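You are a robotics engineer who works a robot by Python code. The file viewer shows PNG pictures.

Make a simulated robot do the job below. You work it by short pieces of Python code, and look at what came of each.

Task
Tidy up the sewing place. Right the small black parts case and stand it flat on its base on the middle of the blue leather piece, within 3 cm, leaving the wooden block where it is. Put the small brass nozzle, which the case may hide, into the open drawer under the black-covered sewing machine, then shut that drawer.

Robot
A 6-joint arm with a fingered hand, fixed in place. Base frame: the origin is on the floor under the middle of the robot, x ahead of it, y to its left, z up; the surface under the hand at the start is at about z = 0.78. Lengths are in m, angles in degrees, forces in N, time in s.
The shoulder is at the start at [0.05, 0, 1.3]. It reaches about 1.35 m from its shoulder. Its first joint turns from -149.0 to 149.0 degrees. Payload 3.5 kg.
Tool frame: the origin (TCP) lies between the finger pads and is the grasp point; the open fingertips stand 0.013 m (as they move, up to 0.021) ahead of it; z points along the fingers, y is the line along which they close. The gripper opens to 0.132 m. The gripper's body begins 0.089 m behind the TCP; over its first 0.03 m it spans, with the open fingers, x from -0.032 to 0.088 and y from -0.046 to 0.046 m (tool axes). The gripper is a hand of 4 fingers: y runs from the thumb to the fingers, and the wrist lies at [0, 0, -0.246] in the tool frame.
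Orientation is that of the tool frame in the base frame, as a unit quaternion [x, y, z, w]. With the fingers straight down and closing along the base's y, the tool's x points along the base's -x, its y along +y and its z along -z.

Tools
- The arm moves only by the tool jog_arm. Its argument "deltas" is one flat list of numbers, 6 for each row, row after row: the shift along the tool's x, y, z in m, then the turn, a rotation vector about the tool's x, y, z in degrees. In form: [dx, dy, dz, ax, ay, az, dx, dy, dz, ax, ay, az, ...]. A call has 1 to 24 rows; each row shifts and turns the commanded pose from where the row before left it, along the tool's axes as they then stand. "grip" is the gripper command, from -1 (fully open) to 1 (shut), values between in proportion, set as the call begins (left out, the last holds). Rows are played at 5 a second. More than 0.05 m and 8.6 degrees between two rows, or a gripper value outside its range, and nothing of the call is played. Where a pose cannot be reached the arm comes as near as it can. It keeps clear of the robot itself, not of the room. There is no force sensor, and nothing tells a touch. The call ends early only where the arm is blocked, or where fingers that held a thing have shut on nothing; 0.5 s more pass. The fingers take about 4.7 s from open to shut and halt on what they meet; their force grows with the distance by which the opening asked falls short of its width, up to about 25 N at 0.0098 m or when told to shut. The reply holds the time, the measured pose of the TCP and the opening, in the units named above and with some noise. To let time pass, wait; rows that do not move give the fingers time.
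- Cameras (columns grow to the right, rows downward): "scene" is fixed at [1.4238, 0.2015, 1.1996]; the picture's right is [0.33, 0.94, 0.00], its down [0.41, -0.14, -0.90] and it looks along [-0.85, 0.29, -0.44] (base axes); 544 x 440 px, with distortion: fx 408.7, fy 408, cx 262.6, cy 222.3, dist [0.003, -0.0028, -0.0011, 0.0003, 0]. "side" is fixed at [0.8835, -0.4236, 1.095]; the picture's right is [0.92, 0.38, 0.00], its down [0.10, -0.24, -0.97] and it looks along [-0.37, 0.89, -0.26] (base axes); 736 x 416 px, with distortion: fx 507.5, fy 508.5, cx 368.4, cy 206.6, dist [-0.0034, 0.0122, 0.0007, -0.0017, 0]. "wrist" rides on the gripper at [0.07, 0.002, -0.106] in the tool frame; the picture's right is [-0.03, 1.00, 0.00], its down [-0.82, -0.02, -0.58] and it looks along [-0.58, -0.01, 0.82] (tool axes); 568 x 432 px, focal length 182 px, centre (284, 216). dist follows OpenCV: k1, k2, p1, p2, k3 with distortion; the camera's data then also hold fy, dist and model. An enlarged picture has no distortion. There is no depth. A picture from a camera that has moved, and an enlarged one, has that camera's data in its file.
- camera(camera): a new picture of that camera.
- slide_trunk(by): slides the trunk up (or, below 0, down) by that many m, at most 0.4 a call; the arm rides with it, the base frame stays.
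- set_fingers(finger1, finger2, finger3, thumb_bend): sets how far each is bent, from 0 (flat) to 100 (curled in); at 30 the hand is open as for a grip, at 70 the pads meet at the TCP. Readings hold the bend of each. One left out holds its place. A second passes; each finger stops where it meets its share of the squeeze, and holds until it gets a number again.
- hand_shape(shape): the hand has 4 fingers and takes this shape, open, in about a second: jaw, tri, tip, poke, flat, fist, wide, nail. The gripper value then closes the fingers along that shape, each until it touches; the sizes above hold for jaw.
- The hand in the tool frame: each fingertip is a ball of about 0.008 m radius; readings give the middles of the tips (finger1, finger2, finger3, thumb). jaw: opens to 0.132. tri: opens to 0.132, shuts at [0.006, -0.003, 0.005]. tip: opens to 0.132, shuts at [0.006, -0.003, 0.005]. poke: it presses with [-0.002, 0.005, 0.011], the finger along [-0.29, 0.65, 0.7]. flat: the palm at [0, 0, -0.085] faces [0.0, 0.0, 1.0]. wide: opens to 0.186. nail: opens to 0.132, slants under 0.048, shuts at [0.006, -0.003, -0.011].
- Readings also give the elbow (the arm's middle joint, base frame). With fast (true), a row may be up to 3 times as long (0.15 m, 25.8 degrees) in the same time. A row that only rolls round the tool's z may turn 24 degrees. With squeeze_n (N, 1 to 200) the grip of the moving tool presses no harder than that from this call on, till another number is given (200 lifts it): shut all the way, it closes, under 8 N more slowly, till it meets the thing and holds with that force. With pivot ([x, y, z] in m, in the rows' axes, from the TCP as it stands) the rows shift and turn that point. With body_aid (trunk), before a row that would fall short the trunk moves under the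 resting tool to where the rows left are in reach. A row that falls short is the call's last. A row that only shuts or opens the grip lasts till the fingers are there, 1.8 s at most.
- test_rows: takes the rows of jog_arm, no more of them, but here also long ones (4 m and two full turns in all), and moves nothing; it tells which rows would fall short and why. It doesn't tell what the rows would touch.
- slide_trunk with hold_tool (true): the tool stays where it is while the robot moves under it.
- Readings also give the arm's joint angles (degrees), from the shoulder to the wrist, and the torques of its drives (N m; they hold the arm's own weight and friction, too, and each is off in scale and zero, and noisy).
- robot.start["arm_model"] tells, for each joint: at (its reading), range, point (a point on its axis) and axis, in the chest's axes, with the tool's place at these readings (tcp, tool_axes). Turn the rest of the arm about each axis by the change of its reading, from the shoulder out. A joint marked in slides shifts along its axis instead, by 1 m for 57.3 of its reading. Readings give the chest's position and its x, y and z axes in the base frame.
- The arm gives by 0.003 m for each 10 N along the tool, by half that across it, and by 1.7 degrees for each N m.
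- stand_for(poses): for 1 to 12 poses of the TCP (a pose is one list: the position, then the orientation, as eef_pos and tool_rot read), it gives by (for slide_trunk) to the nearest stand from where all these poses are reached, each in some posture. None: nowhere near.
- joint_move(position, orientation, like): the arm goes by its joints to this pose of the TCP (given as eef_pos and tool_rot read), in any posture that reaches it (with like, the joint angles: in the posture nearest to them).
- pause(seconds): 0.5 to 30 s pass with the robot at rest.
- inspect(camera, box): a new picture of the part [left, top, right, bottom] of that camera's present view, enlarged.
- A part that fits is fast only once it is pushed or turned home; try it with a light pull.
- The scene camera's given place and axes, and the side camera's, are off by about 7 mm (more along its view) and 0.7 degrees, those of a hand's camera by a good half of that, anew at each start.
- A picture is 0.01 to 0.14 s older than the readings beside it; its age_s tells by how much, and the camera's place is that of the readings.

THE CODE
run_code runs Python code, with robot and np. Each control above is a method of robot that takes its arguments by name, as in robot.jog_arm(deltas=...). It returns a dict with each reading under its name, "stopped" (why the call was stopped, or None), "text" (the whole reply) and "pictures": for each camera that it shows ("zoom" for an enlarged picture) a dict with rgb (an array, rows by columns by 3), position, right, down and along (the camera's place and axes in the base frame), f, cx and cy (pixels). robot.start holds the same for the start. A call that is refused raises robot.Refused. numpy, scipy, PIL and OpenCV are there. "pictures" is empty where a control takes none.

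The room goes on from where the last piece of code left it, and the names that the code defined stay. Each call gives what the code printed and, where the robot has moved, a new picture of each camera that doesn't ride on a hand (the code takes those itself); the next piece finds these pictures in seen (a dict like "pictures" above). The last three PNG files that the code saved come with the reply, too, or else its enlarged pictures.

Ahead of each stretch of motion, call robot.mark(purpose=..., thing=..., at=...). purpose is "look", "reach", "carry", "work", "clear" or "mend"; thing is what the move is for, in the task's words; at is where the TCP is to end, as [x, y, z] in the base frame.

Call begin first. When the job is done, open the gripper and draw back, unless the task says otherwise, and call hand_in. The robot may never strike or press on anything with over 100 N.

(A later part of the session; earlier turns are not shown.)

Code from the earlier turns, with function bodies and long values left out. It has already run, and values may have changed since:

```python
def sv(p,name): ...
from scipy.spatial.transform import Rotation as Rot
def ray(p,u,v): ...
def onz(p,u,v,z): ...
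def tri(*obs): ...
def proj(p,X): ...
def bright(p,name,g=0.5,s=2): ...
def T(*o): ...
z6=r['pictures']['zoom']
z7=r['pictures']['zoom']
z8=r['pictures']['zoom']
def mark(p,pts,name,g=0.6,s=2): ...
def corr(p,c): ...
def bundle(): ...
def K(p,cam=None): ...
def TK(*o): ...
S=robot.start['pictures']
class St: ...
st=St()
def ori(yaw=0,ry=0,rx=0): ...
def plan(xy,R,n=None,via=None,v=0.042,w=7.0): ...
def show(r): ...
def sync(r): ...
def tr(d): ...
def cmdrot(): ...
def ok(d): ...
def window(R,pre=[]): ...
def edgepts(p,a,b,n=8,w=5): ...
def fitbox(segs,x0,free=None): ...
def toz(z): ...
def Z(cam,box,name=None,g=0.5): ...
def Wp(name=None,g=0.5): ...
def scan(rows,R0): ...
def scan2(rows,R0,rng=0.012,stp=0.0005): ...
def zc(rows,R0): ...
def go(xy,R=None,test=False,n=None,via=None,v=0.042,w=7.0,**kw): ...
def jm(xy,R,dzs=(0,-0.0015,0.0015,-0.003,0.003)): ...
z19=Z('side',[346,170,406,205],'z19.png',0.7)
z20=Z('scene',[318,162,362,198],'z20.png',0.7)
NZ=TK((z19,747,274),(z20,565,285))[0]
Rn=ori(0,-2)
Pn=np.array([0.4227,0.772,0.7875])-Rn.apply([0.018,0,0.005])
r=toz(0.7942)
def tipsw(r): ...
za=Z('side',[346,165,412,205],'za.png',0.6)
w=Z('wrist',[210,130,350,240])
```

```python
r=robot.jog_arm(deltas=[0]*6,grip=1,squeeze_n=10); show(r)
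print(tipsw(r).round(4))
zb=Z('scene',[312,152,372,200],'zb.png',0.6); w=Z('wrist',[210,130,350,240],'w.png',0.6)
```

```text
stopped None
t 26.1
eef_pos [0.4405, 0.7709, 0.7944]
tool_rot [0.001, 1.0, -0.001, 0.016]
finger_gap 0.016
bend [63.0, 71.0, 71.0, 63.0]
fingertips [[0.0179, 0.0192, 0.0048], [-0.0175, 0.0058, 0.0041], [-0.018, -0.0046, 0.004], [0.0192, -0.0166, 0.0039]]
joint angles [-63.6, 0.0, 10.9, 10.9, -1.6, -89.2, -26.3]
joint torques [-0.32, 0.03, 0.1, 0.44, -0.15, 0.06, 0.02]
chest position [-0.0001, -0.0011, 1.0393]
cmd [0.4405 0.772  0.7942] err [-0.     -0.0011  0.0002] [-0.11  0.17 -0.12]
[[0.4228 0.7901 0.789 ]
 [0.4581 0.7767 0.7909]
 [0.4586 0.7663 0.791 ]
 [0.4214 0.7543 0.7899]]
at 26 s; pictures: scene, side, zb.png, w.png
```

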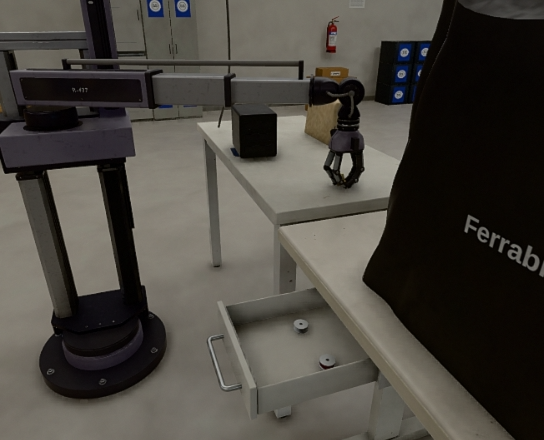

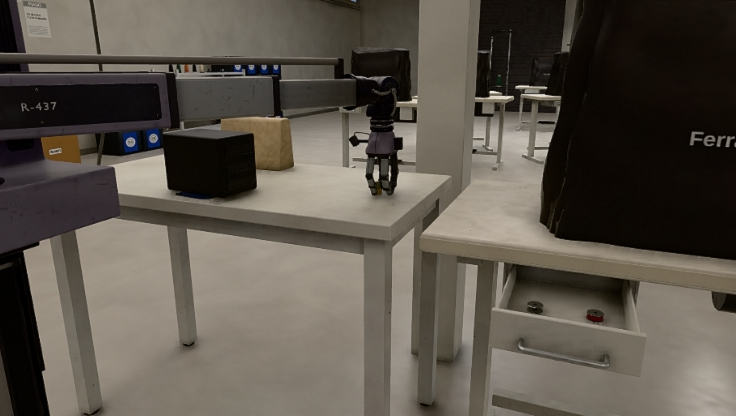

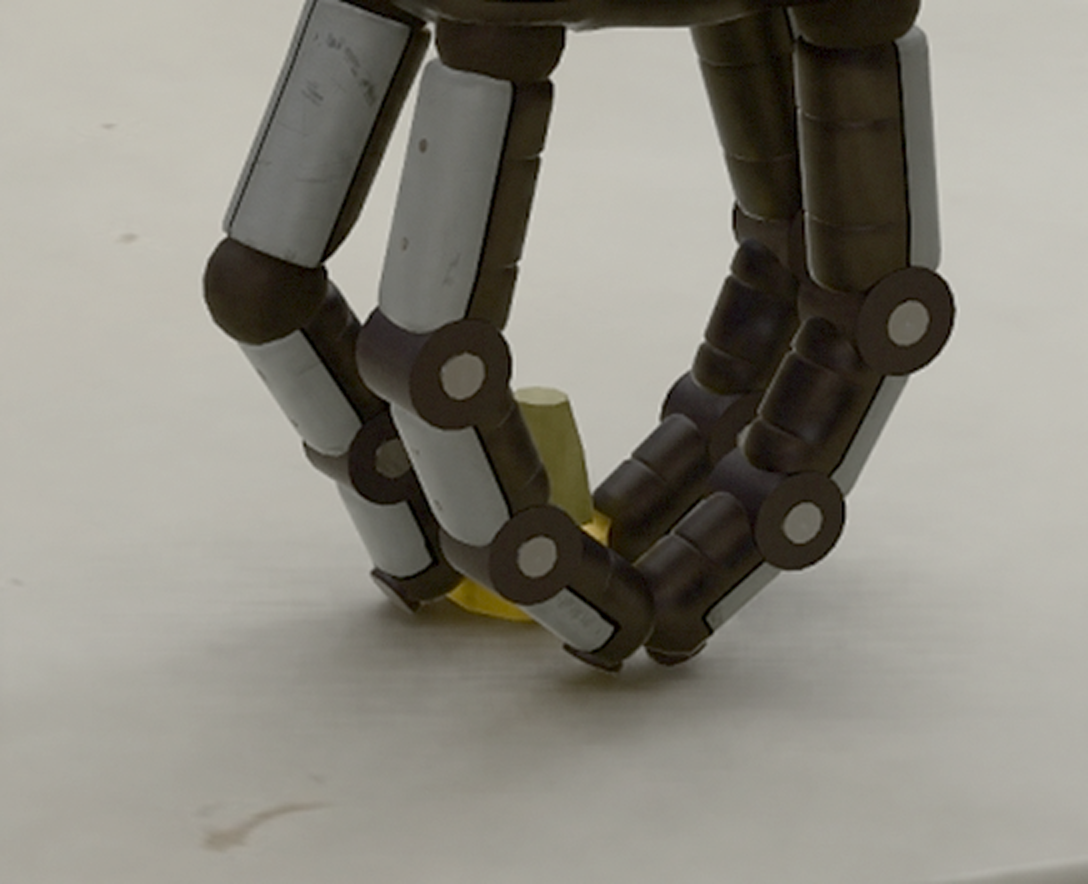

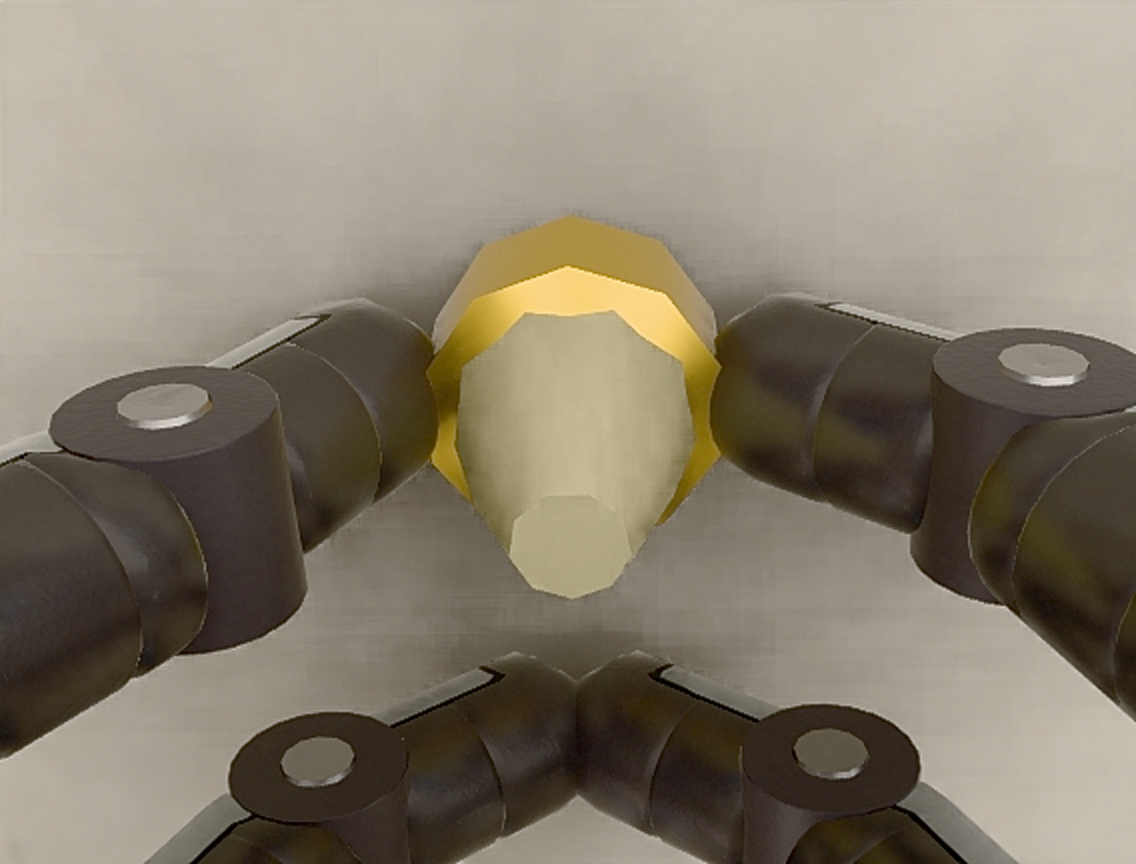

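```python
robot.mark(purpose='carry',thing='small brass nozzle',at=[0.868,0.395,0.689])
r=toz(0.84)
w=Z('wrist',[210,130,350,240],'w.png',0.6)
w6=Z('wrist',[130,200,350,340],'w6.png',0.6)
zc_=Z('scene',[345,335,435,415],'zc.png',0.6)
print('cover',[onz(K(z8),u/2,v/2,0.7785).round(3) for u,v in [(803,588),(870,570),(990,540)]],onz(K(z6),892/2,75/2,0.7785).round(3),[onz(K(S['side']),u,v,0.7785).round(3) for u,v in [(540,222),(556,237),(730,259)]])
print('cover top',tri((K(S['scene']),444,3),(K(S['side']),583,3)))
```

```text
stopped None
t 27.3
eef_pos [0.4403, 0.7727, 0.8402]
tool_rot [0.001, 1.0, 0.0, 0.016]
finger_gap 0.0157
bend [63.0, 71.0, 71.0, 63.0]
fingertips [[0.0179, 0.0192, 0.0048], [-0.0175, 0.0058, 0.0041], [-0.018, -0.0046, 0.004], [0.0183, -0.0165, 0.0048]]
joint angles [-63.7, 0.0, 10.9, 10.9, -1.7, -89.1, -26.3]
joint torques [0.03, 0.03, 0.13, 0.07, -0.03, 0.0, 0.01]
chest position [0.0014, 0.0003, 1.0867]
cmd [0.4405 0.772  0.84  ] err [-0.0002  0.0007  0.0002] [ 0.    0.17 -0.11]
cover [array([0.881, 0.571, 0.778]), array([0.865, 0.607, 0.778]), array([0.838, 0.671, 0.778])] [0.88  0.572 0.778] [array([0.839, 0.673, 0.778]), array([0.875, 0.58 , 0.778]), array([1.161, 0.571, 0.778])]
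cover top (array([0.8787, 0.6539, 1.2207]), [0.0073, 0.0073])
at 27 s; pictures: scene, side, w.png, w6.png, zc.png
```

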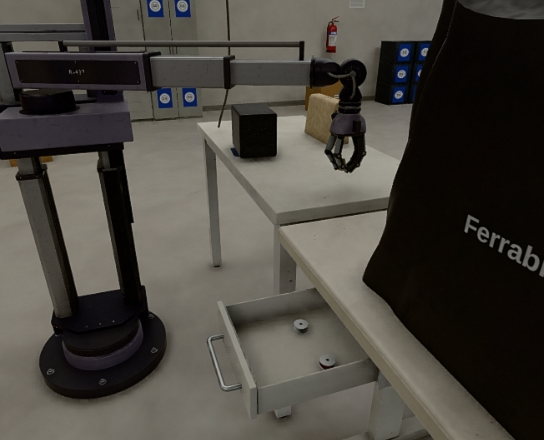

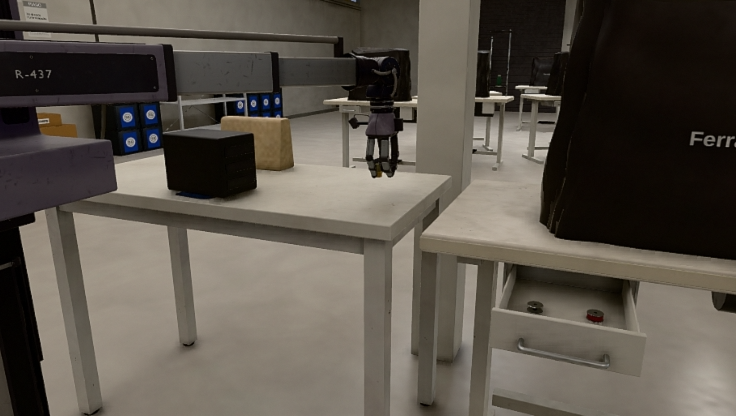

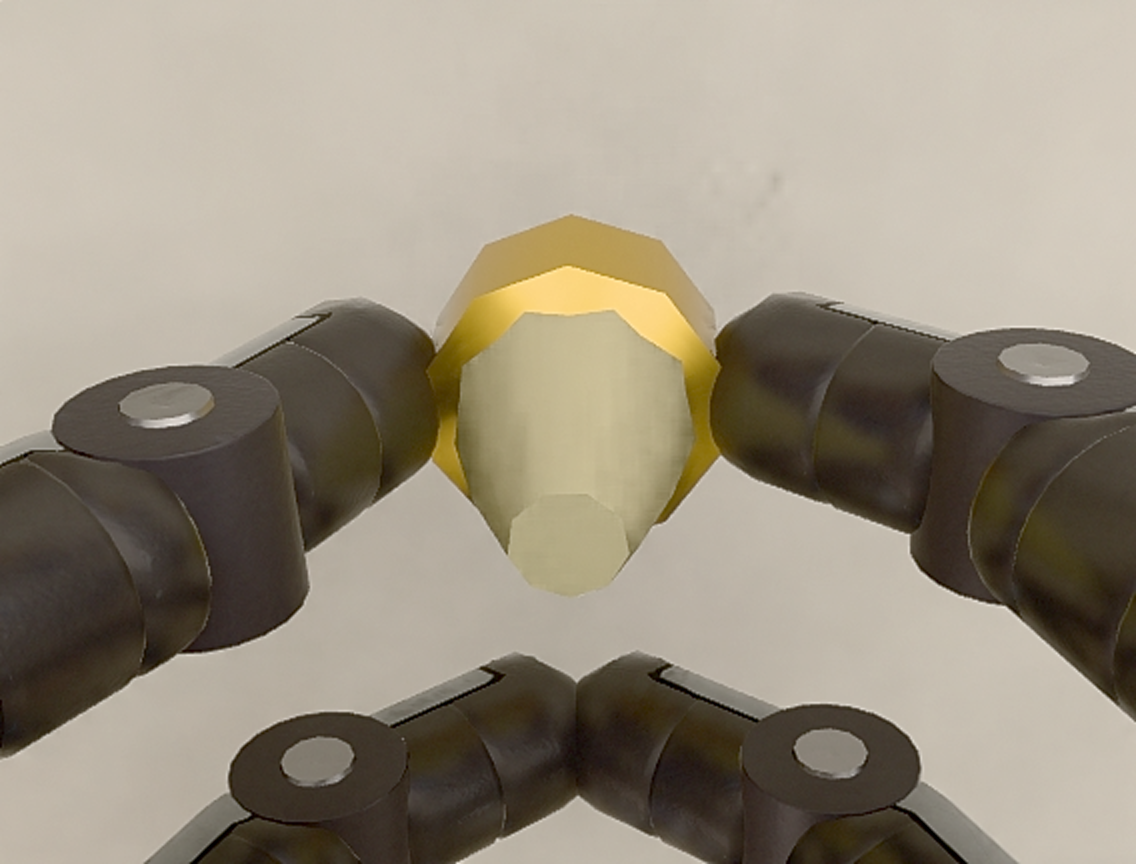

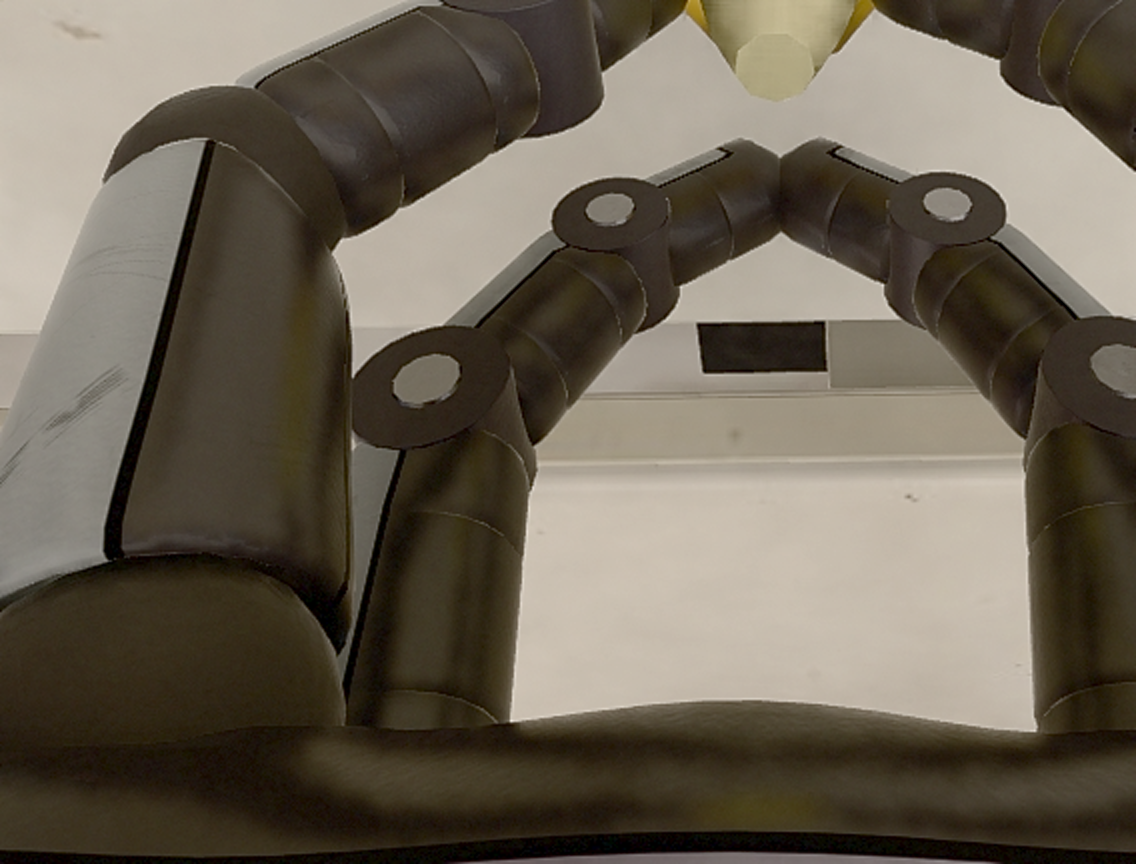

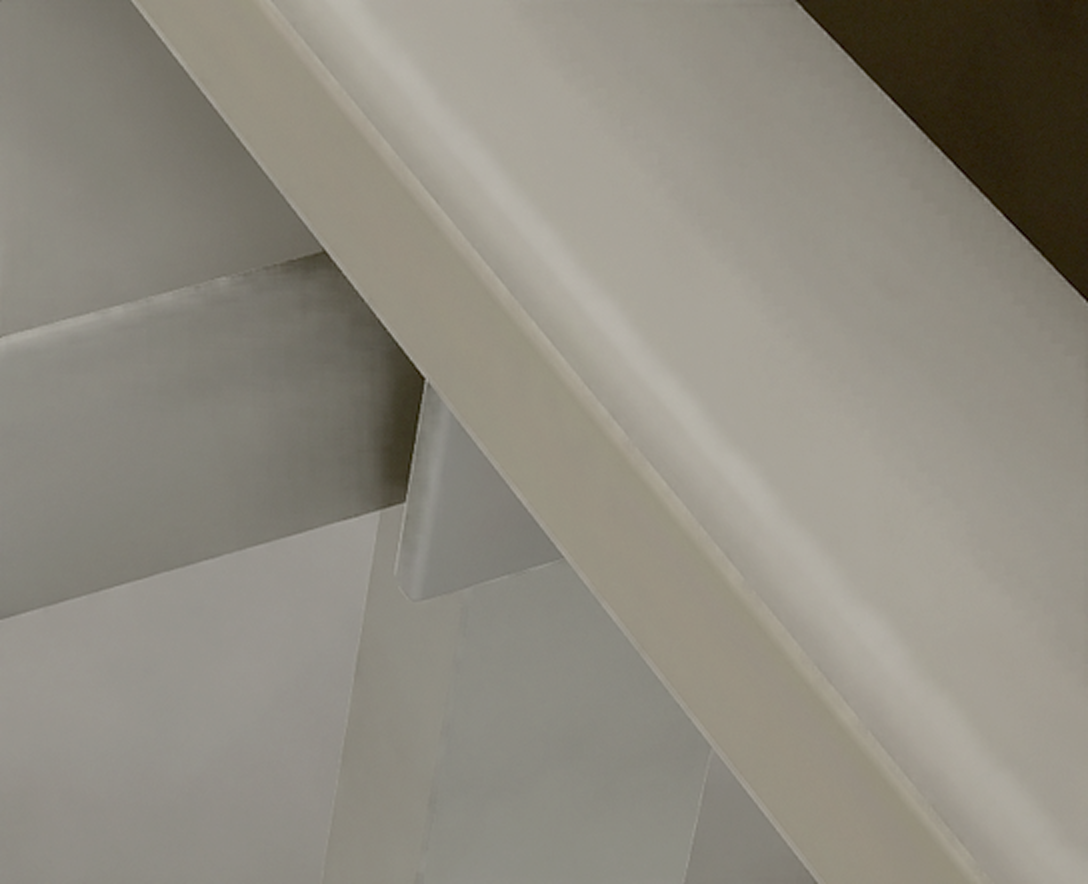

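```python
robot.mark(purpose='carry',thing='small brass nozzle',at=[0.878,0.397,0.689])
r=jm([0.878,0.397],Rn)
w7=Wp('w7.png',0.7)
w8=Z('wrist',[200,60,400,210],'w8.png',0.7)
```

```text
stopped None
t 30.3
eef_pos [0.8766, 0.397, 0.8402]
tool_rot [0.0, 1.0, 0.0, 0.016]
finger_gap 0.0156
bend [64.0, 71.0, 71.0, 63.0]
fingertips [[0.0179, 0.0192, 0.0048], [-0.0175, 0.0058, 0.0041], [-0.018, -0.0046, 0.004], [0.018, -0.0178, 0.0053]]
joint angles [-25.8, 0.0, 12.3, 12.3, -0.7, -88.2, -64.1]
joint torques [-0.07, -0.01, -0.14, -0.22, -0.1, 0.03, 0.04]
chest position [0.0015, 0.0002, 1.0866]
cmd [0.878  0.397  0.8402] err [-0.0014  0.     -0.    ] [0.   0.17 0.  ]
at 30 s; pictures: scene, side, w7.png, w8.png
```

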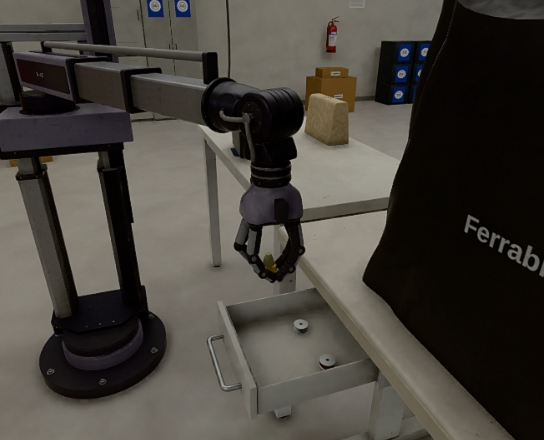

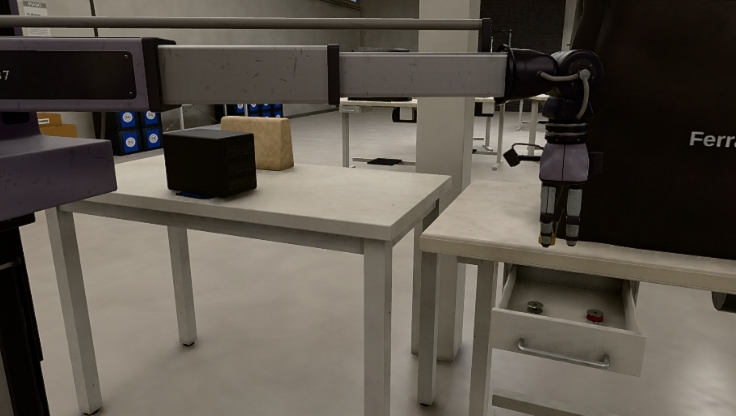

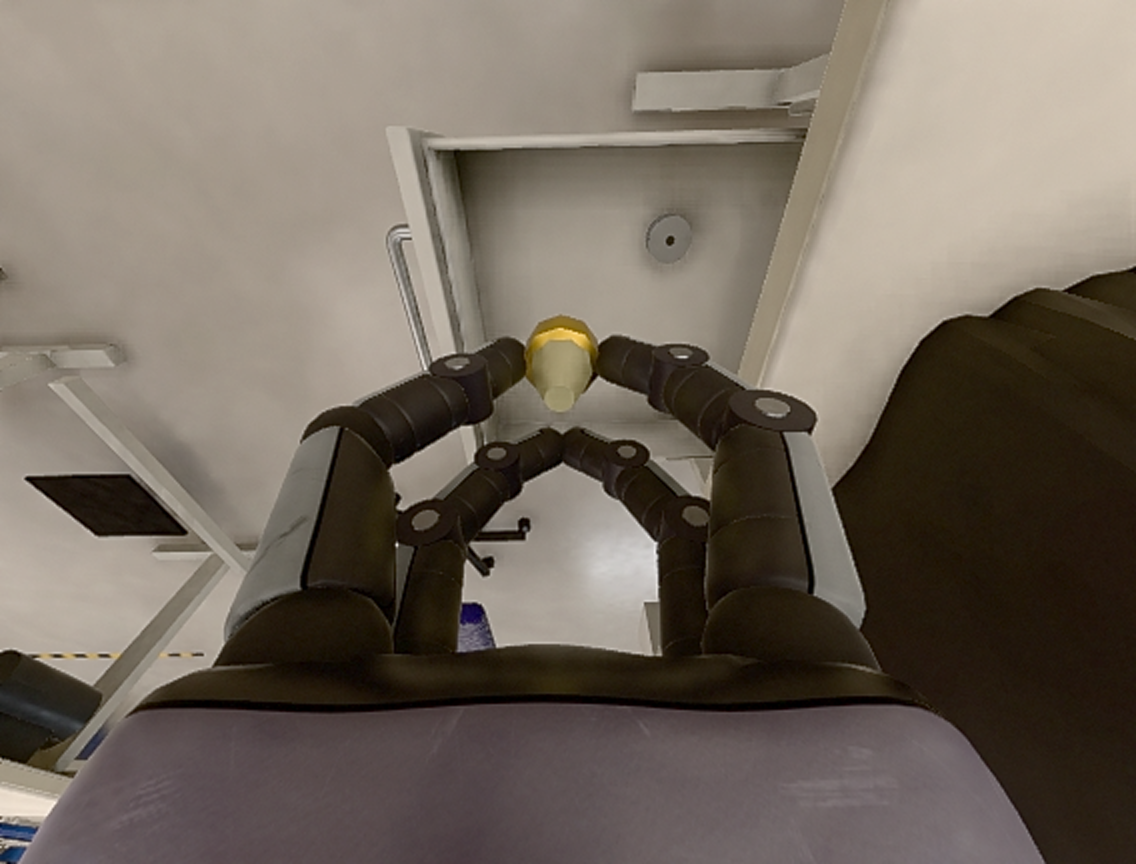

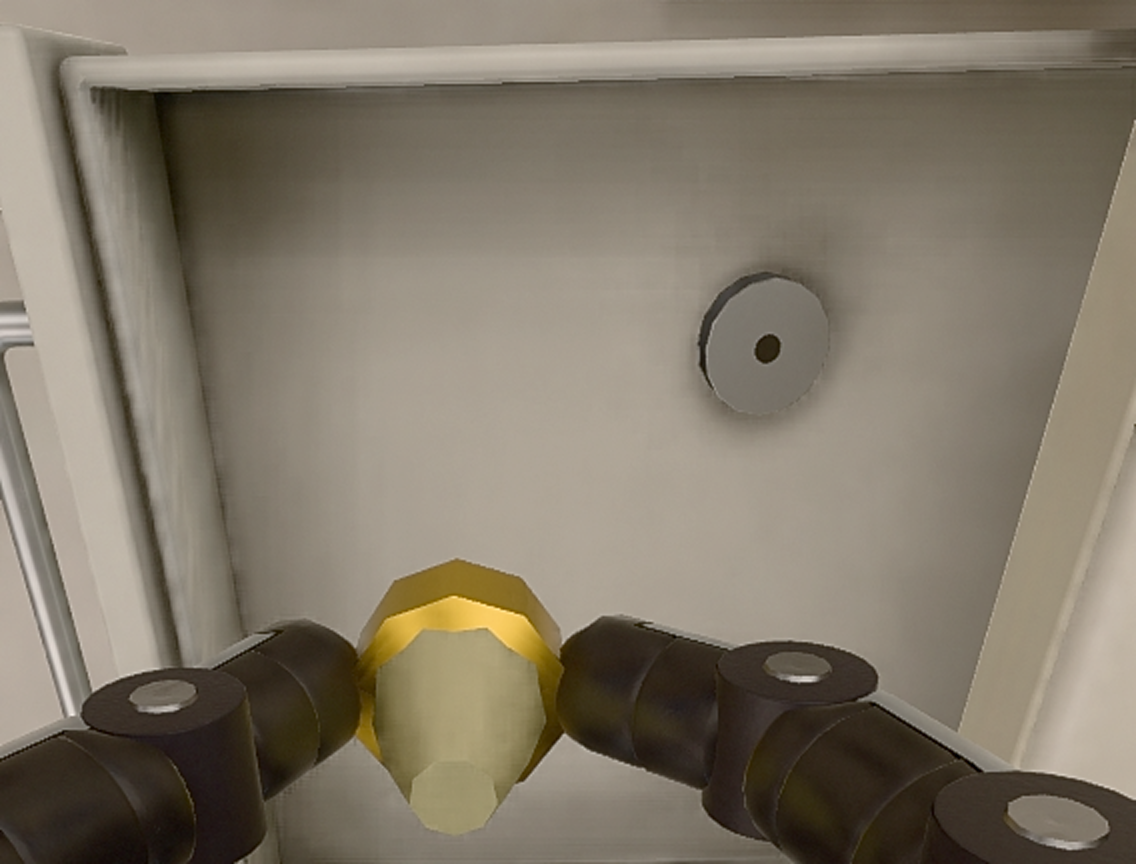

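```python
def onax(p,u,v,ax,val):
    o,d=ray(K(p),u/2,v/2); return (o+d*(val-o[ax])/d[ax]).round(4)
print('bob',TK((z6,574,305),(z7,542,356),(w8,767,348)))
zd=Z('side',[515,295,615,335],'zd.png',0.6)
print('flange',onax(z7,539,389,1,0.465))
print('floor line wrist',onax(w8,160,93,2,0.672),onax(w8,1000,72,2,0.672),onax(w8,240,620,2,0.672))
print('floor line scene',onax(z6,300,300,0,0.804),onax(z6,600,234,0,0.804))
print('front inner top',onax(w8,90,88,2,0.722),onax(w8,58,60,2,0.730))
print('housing',onax(zc_,398,575,0,1.012),onax(zc_,412,600,0,1.018), onax(z7,1103,372,1,0.53),onax(z7,1120,235,1,0.53),onax(z7,1103,235,1,0.53))
ze=Z('scene',[225,215,320,295]); mark(K(ze),list(tipsw(r))+[np.array(r['eef_pos'])+[-0.018,0.001,-0.0167]],'ze.png')
zf=Z('side',[520,195,610,255]); mark(K(zf),list(tipsw(r))+[np.array(r['eef_pos'])+[-0.018,0.001,-0.0167]],'zf.png')
```

```text
bob (array([0.8521, 0.468 , 0.6817]), [0.0022, 0.0013, 0.0021])
flange [0.8536 0.465  0.6715]
floor line wrist [0.8016 0.3374 0.672 ] [0.8021 0.5137 0.672 ] [0.9175 0.3356 0.672 ]
floor line scene [0.804  0.3734 0.6708] [0.804  0.4982 0.6706]
front inner top [0.8015 0.3373 0.722 ] [0.7979 0.3353 0.73  ]
housing [1.012  0.5355 0.6547] [1.018  0.5339 0.6563] [1.0236 0.53   0.6799] [1.0224 0.53   0.728 ] [1.0176 0.53   0.7272]
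at 30 s; pictures: zd.png, ze.png, zf.png
```

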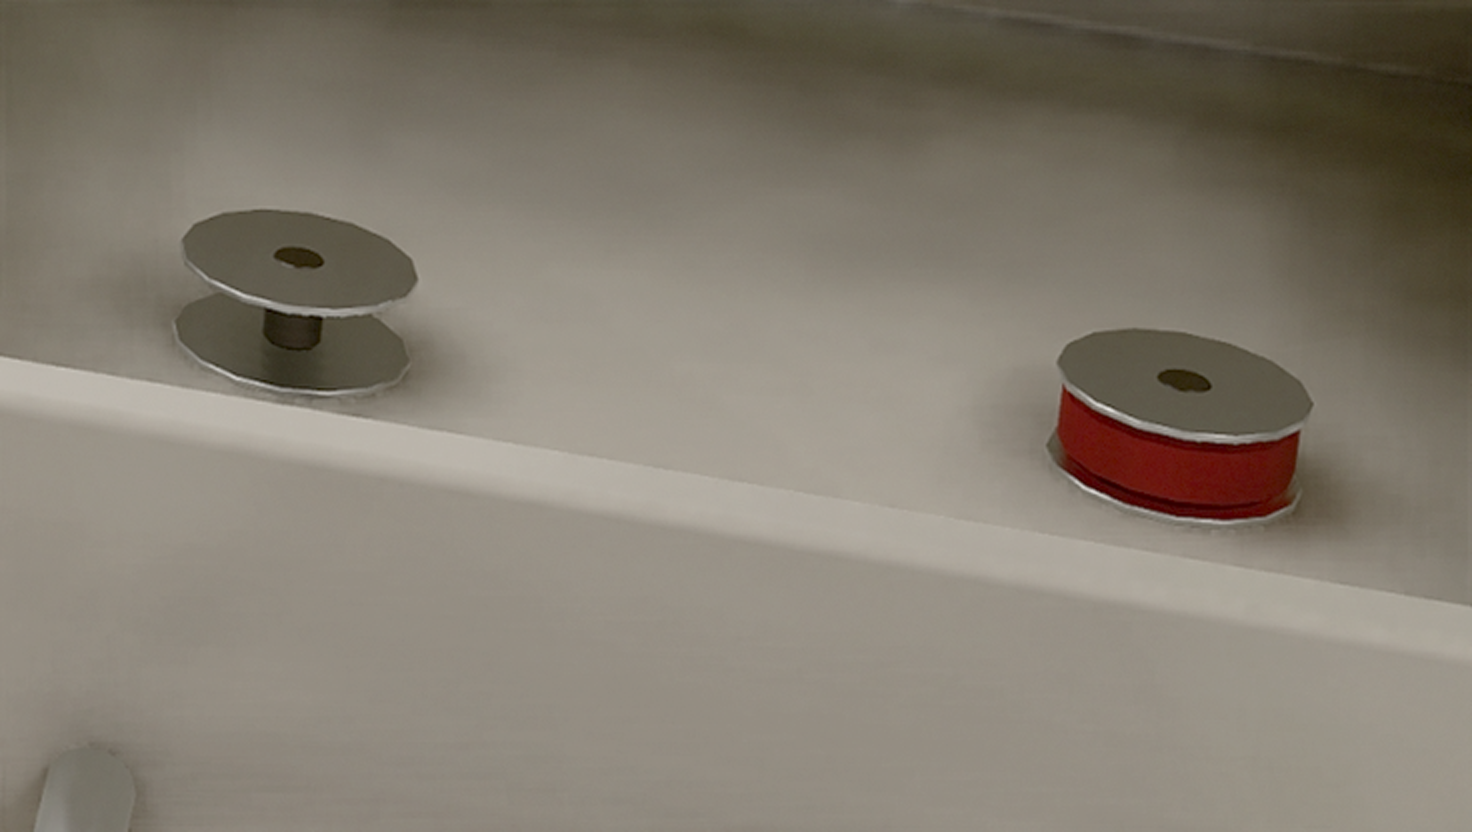

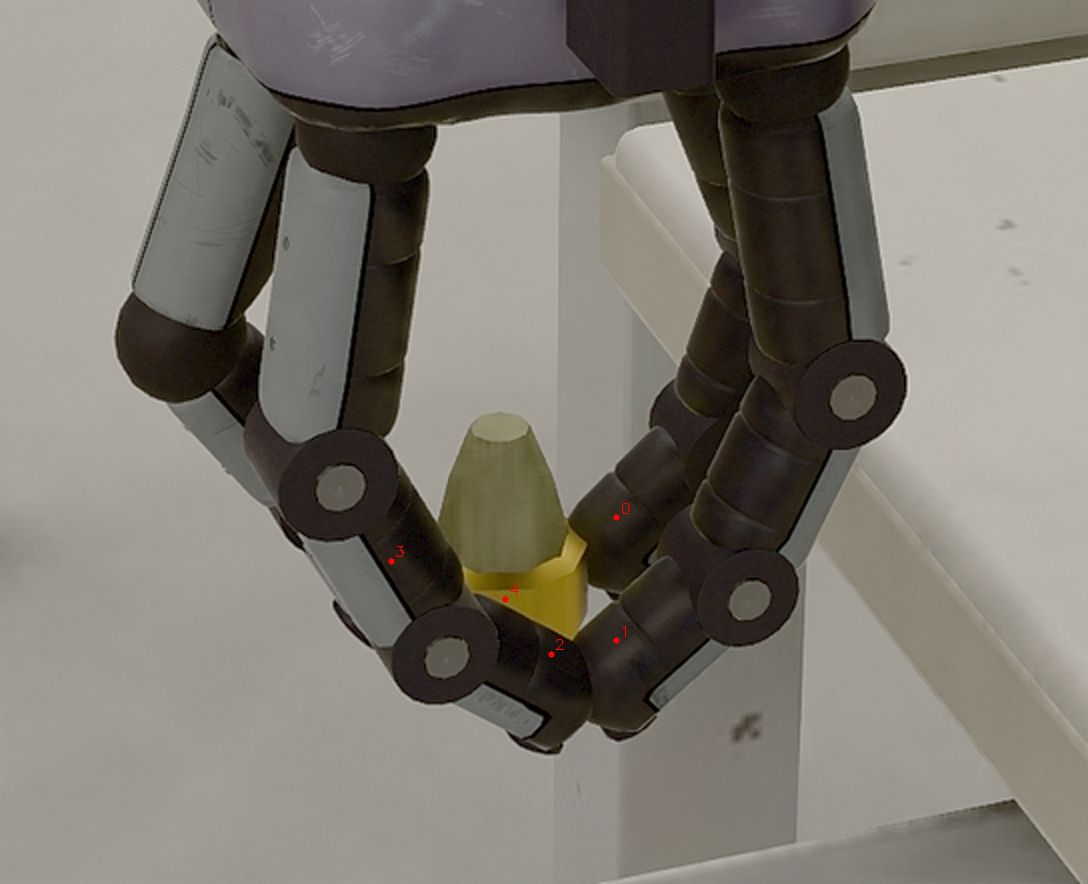

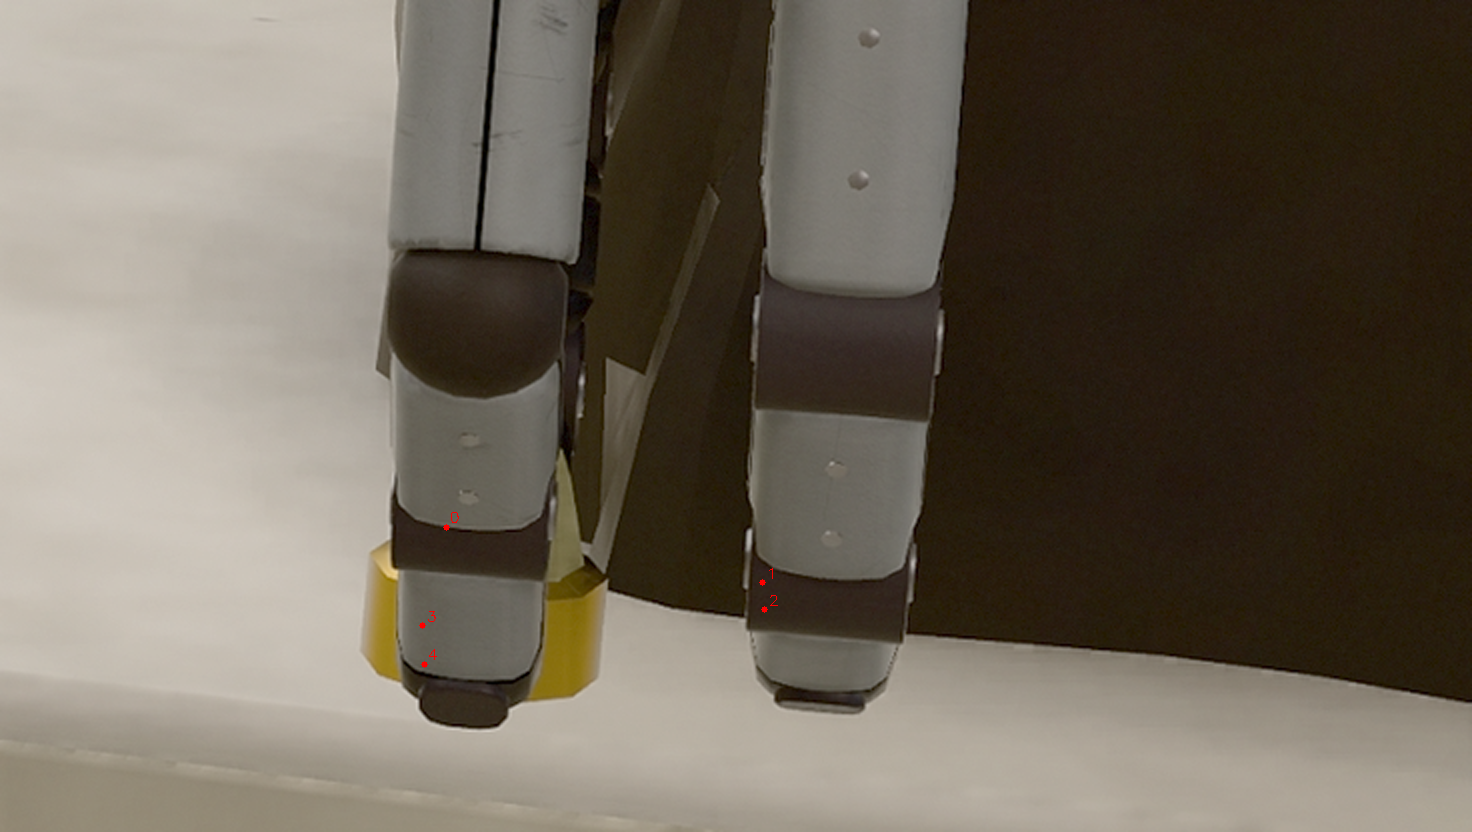

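```python
print('thumb k1',TK((ze,181,340),(zf,478,312)))
print('nozzle',TK((ze,500,427),(zf,497,365)), 'tcp',r['eef_pos'])
print('f2 k1,k2',onax(ze,853,397,0,0.908),onax(ze,749,598,0,0.909),'f3 k1,k2',onax(ze,340,488,0,0.908),onax(ze,447,657,0,0.909))
print('front inner top (cams)',TK((z6,165,186),(z7,306,375)),TK((z6,343,633),(z7,1158,519)))
print('thumb k1 at gap .046',TK((Z_,226,270),(za,508,215)) if False else onax(za,508,215,0,0.4205))
```

```text
thumb k1 (array([0.8626, 0.3462, 0.8812]), [0.0, 0.0])
nozzle (array([0.8642, 0.3952, 0.8599]), [0.0017, 0.0017]) tcp [0.8766, 0.397, 0.8402]
f2 k1,k2 [0.908  0.4334 0.8799] [0.909  0.4177 0.8498] f3 k1,k2 [0.908  0.3563 0.8798] [0.909  0.3715 0.8495]
front inner top (cams) (array([0.7963, 0.3253, 0.7304]), [0.0, 0.0]) (array([1.0127, 0.3246, 0.731 ]), [0.0002, 0.0002])
thumb k1 at gap .046 [0.4205 0.72   0.8375]
at 30 s; pictures: none, as the robot has not moved
```

```python
robot.mark(purpose='carry',thing='small brass nozzle',at=[0.882,0.407,0.688])
d=st.R.inv().apply([0.004,0.010,0])
r=robot.jog_arm(deltas=[float(a) for a in d]+[0,0,0]); st.P=st.P+[0.004,0.010,0]; st.last=r; print(r['eef_pos'],r['stopped'])
r=toz(0.6885)
ze=Z('scene',[225,285,335,385],'ze.png',0.6); w=Z('wrist',[180,110,390,260],'w.png',0.6)
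```

```text
[0.8825, 0.4062, 0.8394] None
stopped None
t 33.3
eef_pos [0.8824, 0.4061, 0.69]
tool_rot [0.001, 1.0, -0.001, 0.016]
finger_gap 0.0149
bend [63.0, 71.0, 71.0, 64.0]
fingertips [[0.0181, 0.0199, 0.0046], [-0.0175, 0.0058, 0.0041], [-0.018, -0.0046, 0.004], [0.0177, -0.0166, 0.0053]]
joint angles [-26.3, 0.0, 12.6, 12.6, -0.8, -88.2, -63.7]
joint torques [0.05, 0.02, -0.08, -0.17, -0.04, -0.01, 0.01]
chest position [-0.0002, 0.0003, 0.9352]
cmd [0.882  0.407  0.6885] err [ 0.0004 -0.0009  0.0015] [-0.11  0.17 -0.12]
at 33 s; pictures: scene, side, ze.png, w.png
```

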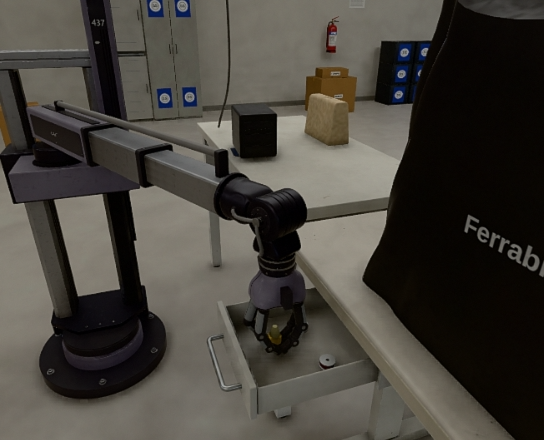

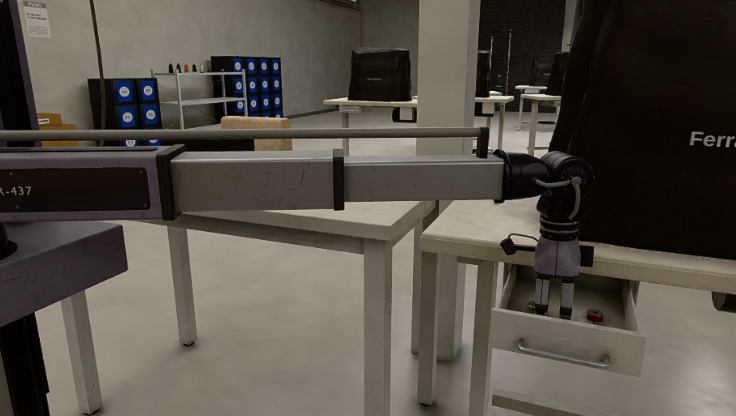

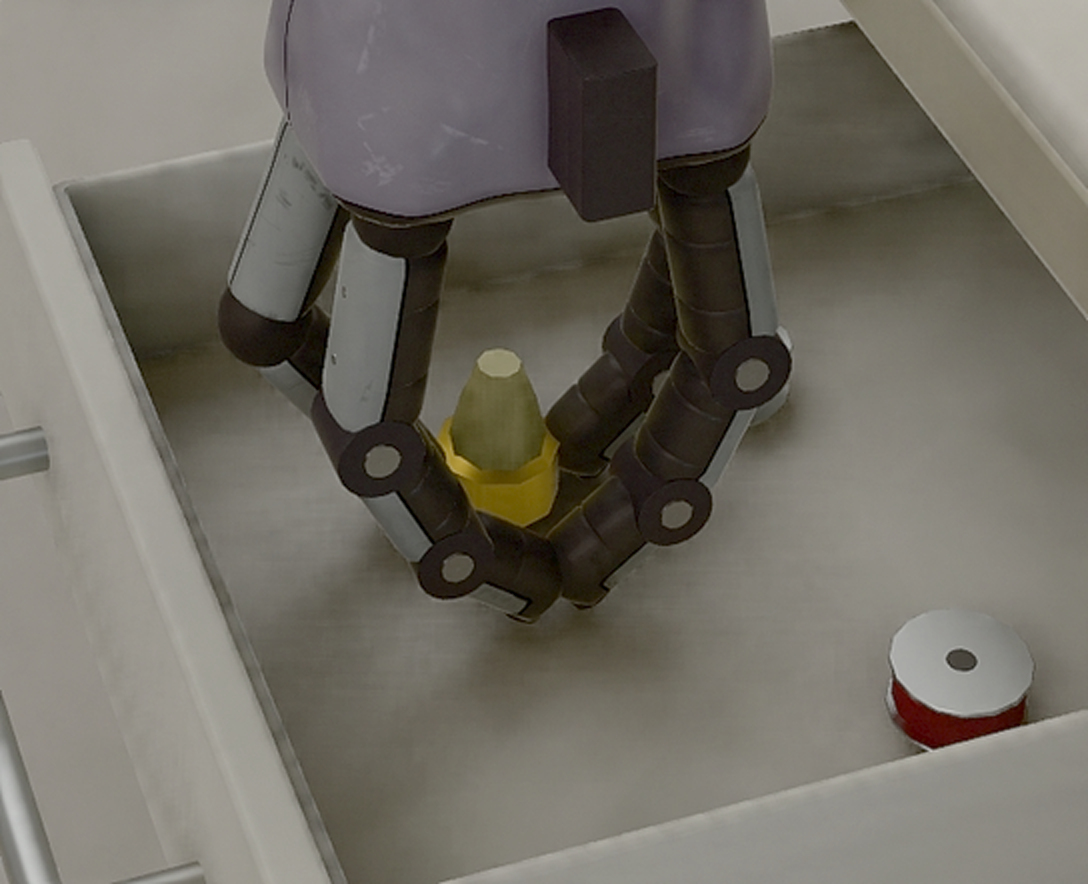

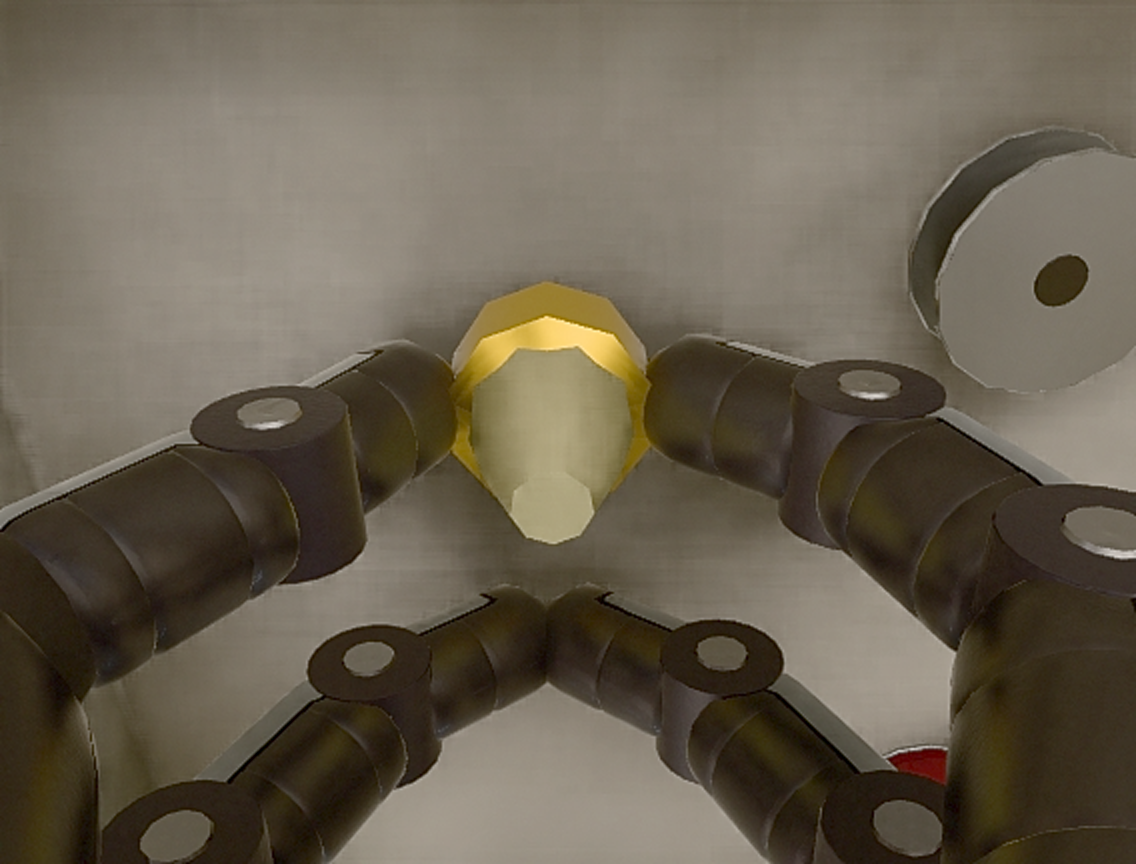

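```python
print(TK((w8,767,348),(w,1061,280)))
print('bobbin height',onax(zd,298,257,1,0.465),onax(zd,292,341,1,0.465))
zf=Z('side',[510,265,600,325],'zf.png')
print('nozzle top',onax(ze,499,363,0,0.8695),onax(ze,499,363,1,0.4043), 'k1',onax(ze,260,324,1,0.3553))
```

```text
(array([0.8516, 0.4708, 0.6789]), [0.0002, 0.0002])
bobbin height [0.8536 0.465  0.6834] [0.8538 0.465  0.672 ]
nozzle top [0.8695 0.406  0.7058] [0.8739 0.4043 0.7098] k1 [0.8675 0.3553 0.728 ]
at 33 s; pictures: zf.png
```

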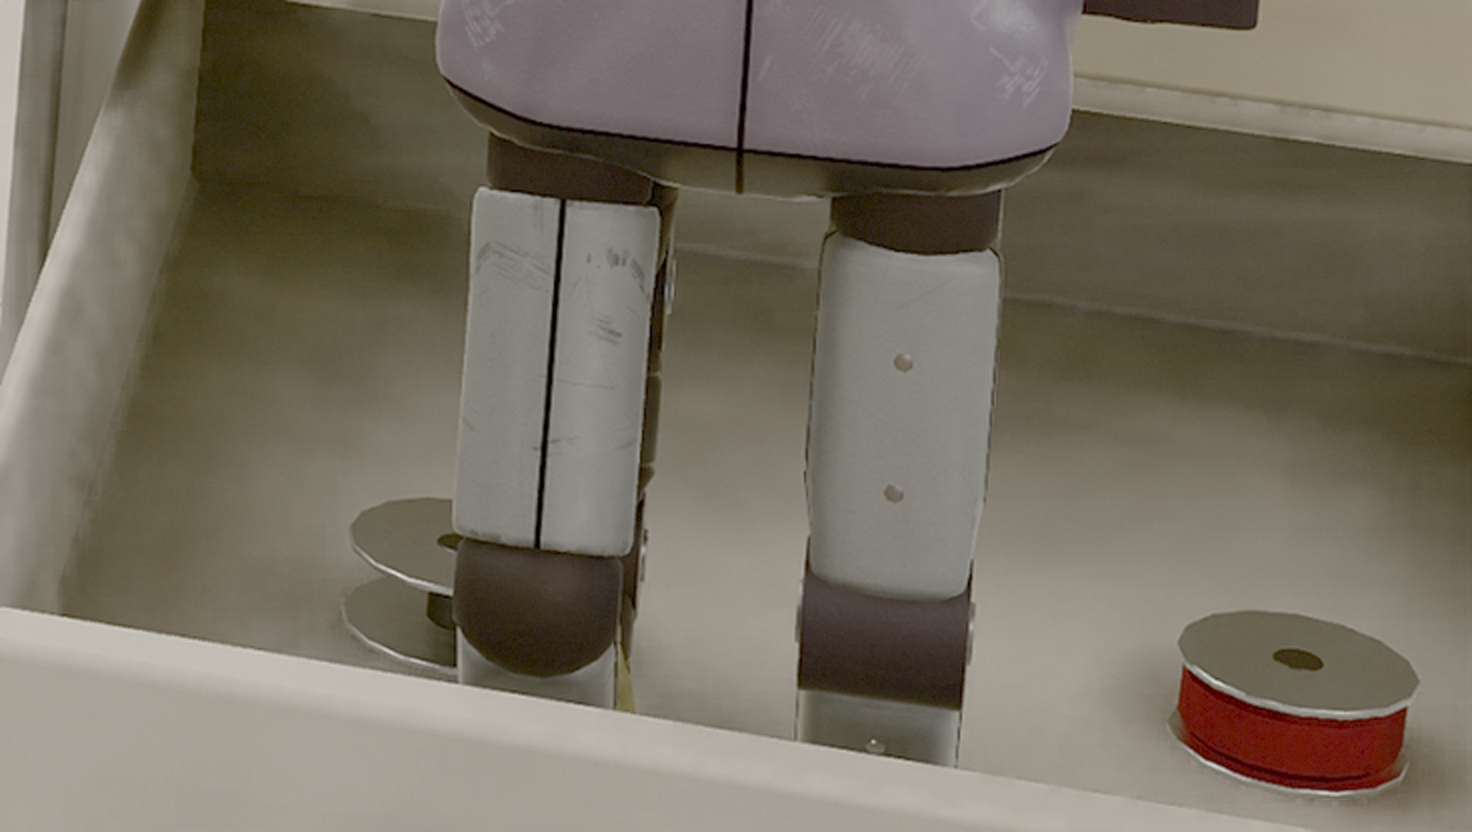

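```python
r=toz(0.687)
robot.mark(purpose='clear',thing='small brass nozzle',at=[0.882,0.407,0.765])
r=robot.jog_arm(deltas=[0]*6,grip=0.42); show(r)
w=Z('wrist',[180,110,390,260],'w.png',0.6)
assert r['finger_gap']>0.033
r=toz(0.765)
ze=Z('scene',[195,255,385,425],'ze.png',0.6); w9=Wp('w9.png',0.6)
```

```text
stopped None
t 33.9
eef_pos [0.8826, 0.4066, 0.6873]
tool_rot [0.001, 1.0, 0.001, 0.016]
finger_gap 0.0156
bend [63.0, 71.0, 71.0, 64.0]
fingertips [[0.0181, 0.0195, 0.0043], [-0.0175, 0.0058, 0.0041], [-0.018, -0.0046, 0.004], [0.0188, -0.0166, 0.0035]]
joint angles [-26.2, 0.0, 12.6, 12.6, -0.6, -88.4, -63.7]
joint torques [-0.24, 0.01, -2.41, -2.47, 0.08, -0.51, -0.06]
chest position [-0.0011, 0.0008, 0.9322]
cmd [0.882 0.407 0.687] err [ 0.0006 -0.0004  0.0003] [ 0.12  0.17 -0.11]
stopped None
t 36.0
eef_pos [0.8829, 0.4071, 0.6858]
tool_rot [-0.001, 1.0, -0.001, 0.015]
finger_gap 0.0354
bend [62.0, 61.0, 61.0, 59.0]
fingertips [[0.0185, 0.0216, 0.0042], [-0.0178, 0.0233, 0.0037], [-0.0174, -0.0235, 0.0041], [0.0185, -0.0235, 0.0046]]
joint angles [-26.3, 0.0, 12.6, 12.6, -0.9, -88.6, -63.7]
joint torques [0.14, 0.02, -0.88, -0.93, -0.03, -0.11, 0.05]
chest position [-0.0008, 0.0011, 0.932]
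cmd [0.882 0.407 0.687] err [ 0.0009  0.0001 -0.0012] [-0.12  0.28  0.11]
stopped None
t 37.5
eef_pos [0.8814, 0.4066, 0.7643]
tool_rot [0.0, 1.0, 0.001, 0.016]
finger_gap 0.0383
bend [58.0, 58.0, 59.0, 59.0]
fingertips [[0.0178, 0.0273, 0.0045], [-0.0179, 0.0279, 0.0046], [-0.018, -0.0272, 0.0047], [0.0194, -0.0267, 0.0055]]
joint angles [-26.3, 0.0, 12.6, 12.6, -0.8, -88.2, -63.7]
joint torques [-0.14, 0.02, 0.22, -0.13, -0.02, 0.0, 0.01]
chest position [-0.0001, 0.0003, 1.0128]
cmd [0.882 0.407 0.765] err [-0.0006 -0.0004 -0.0007] [0.11 0.17 0.  ]
at 38 s; pictures: scene, side, w.png, ze.png, w9.png
```

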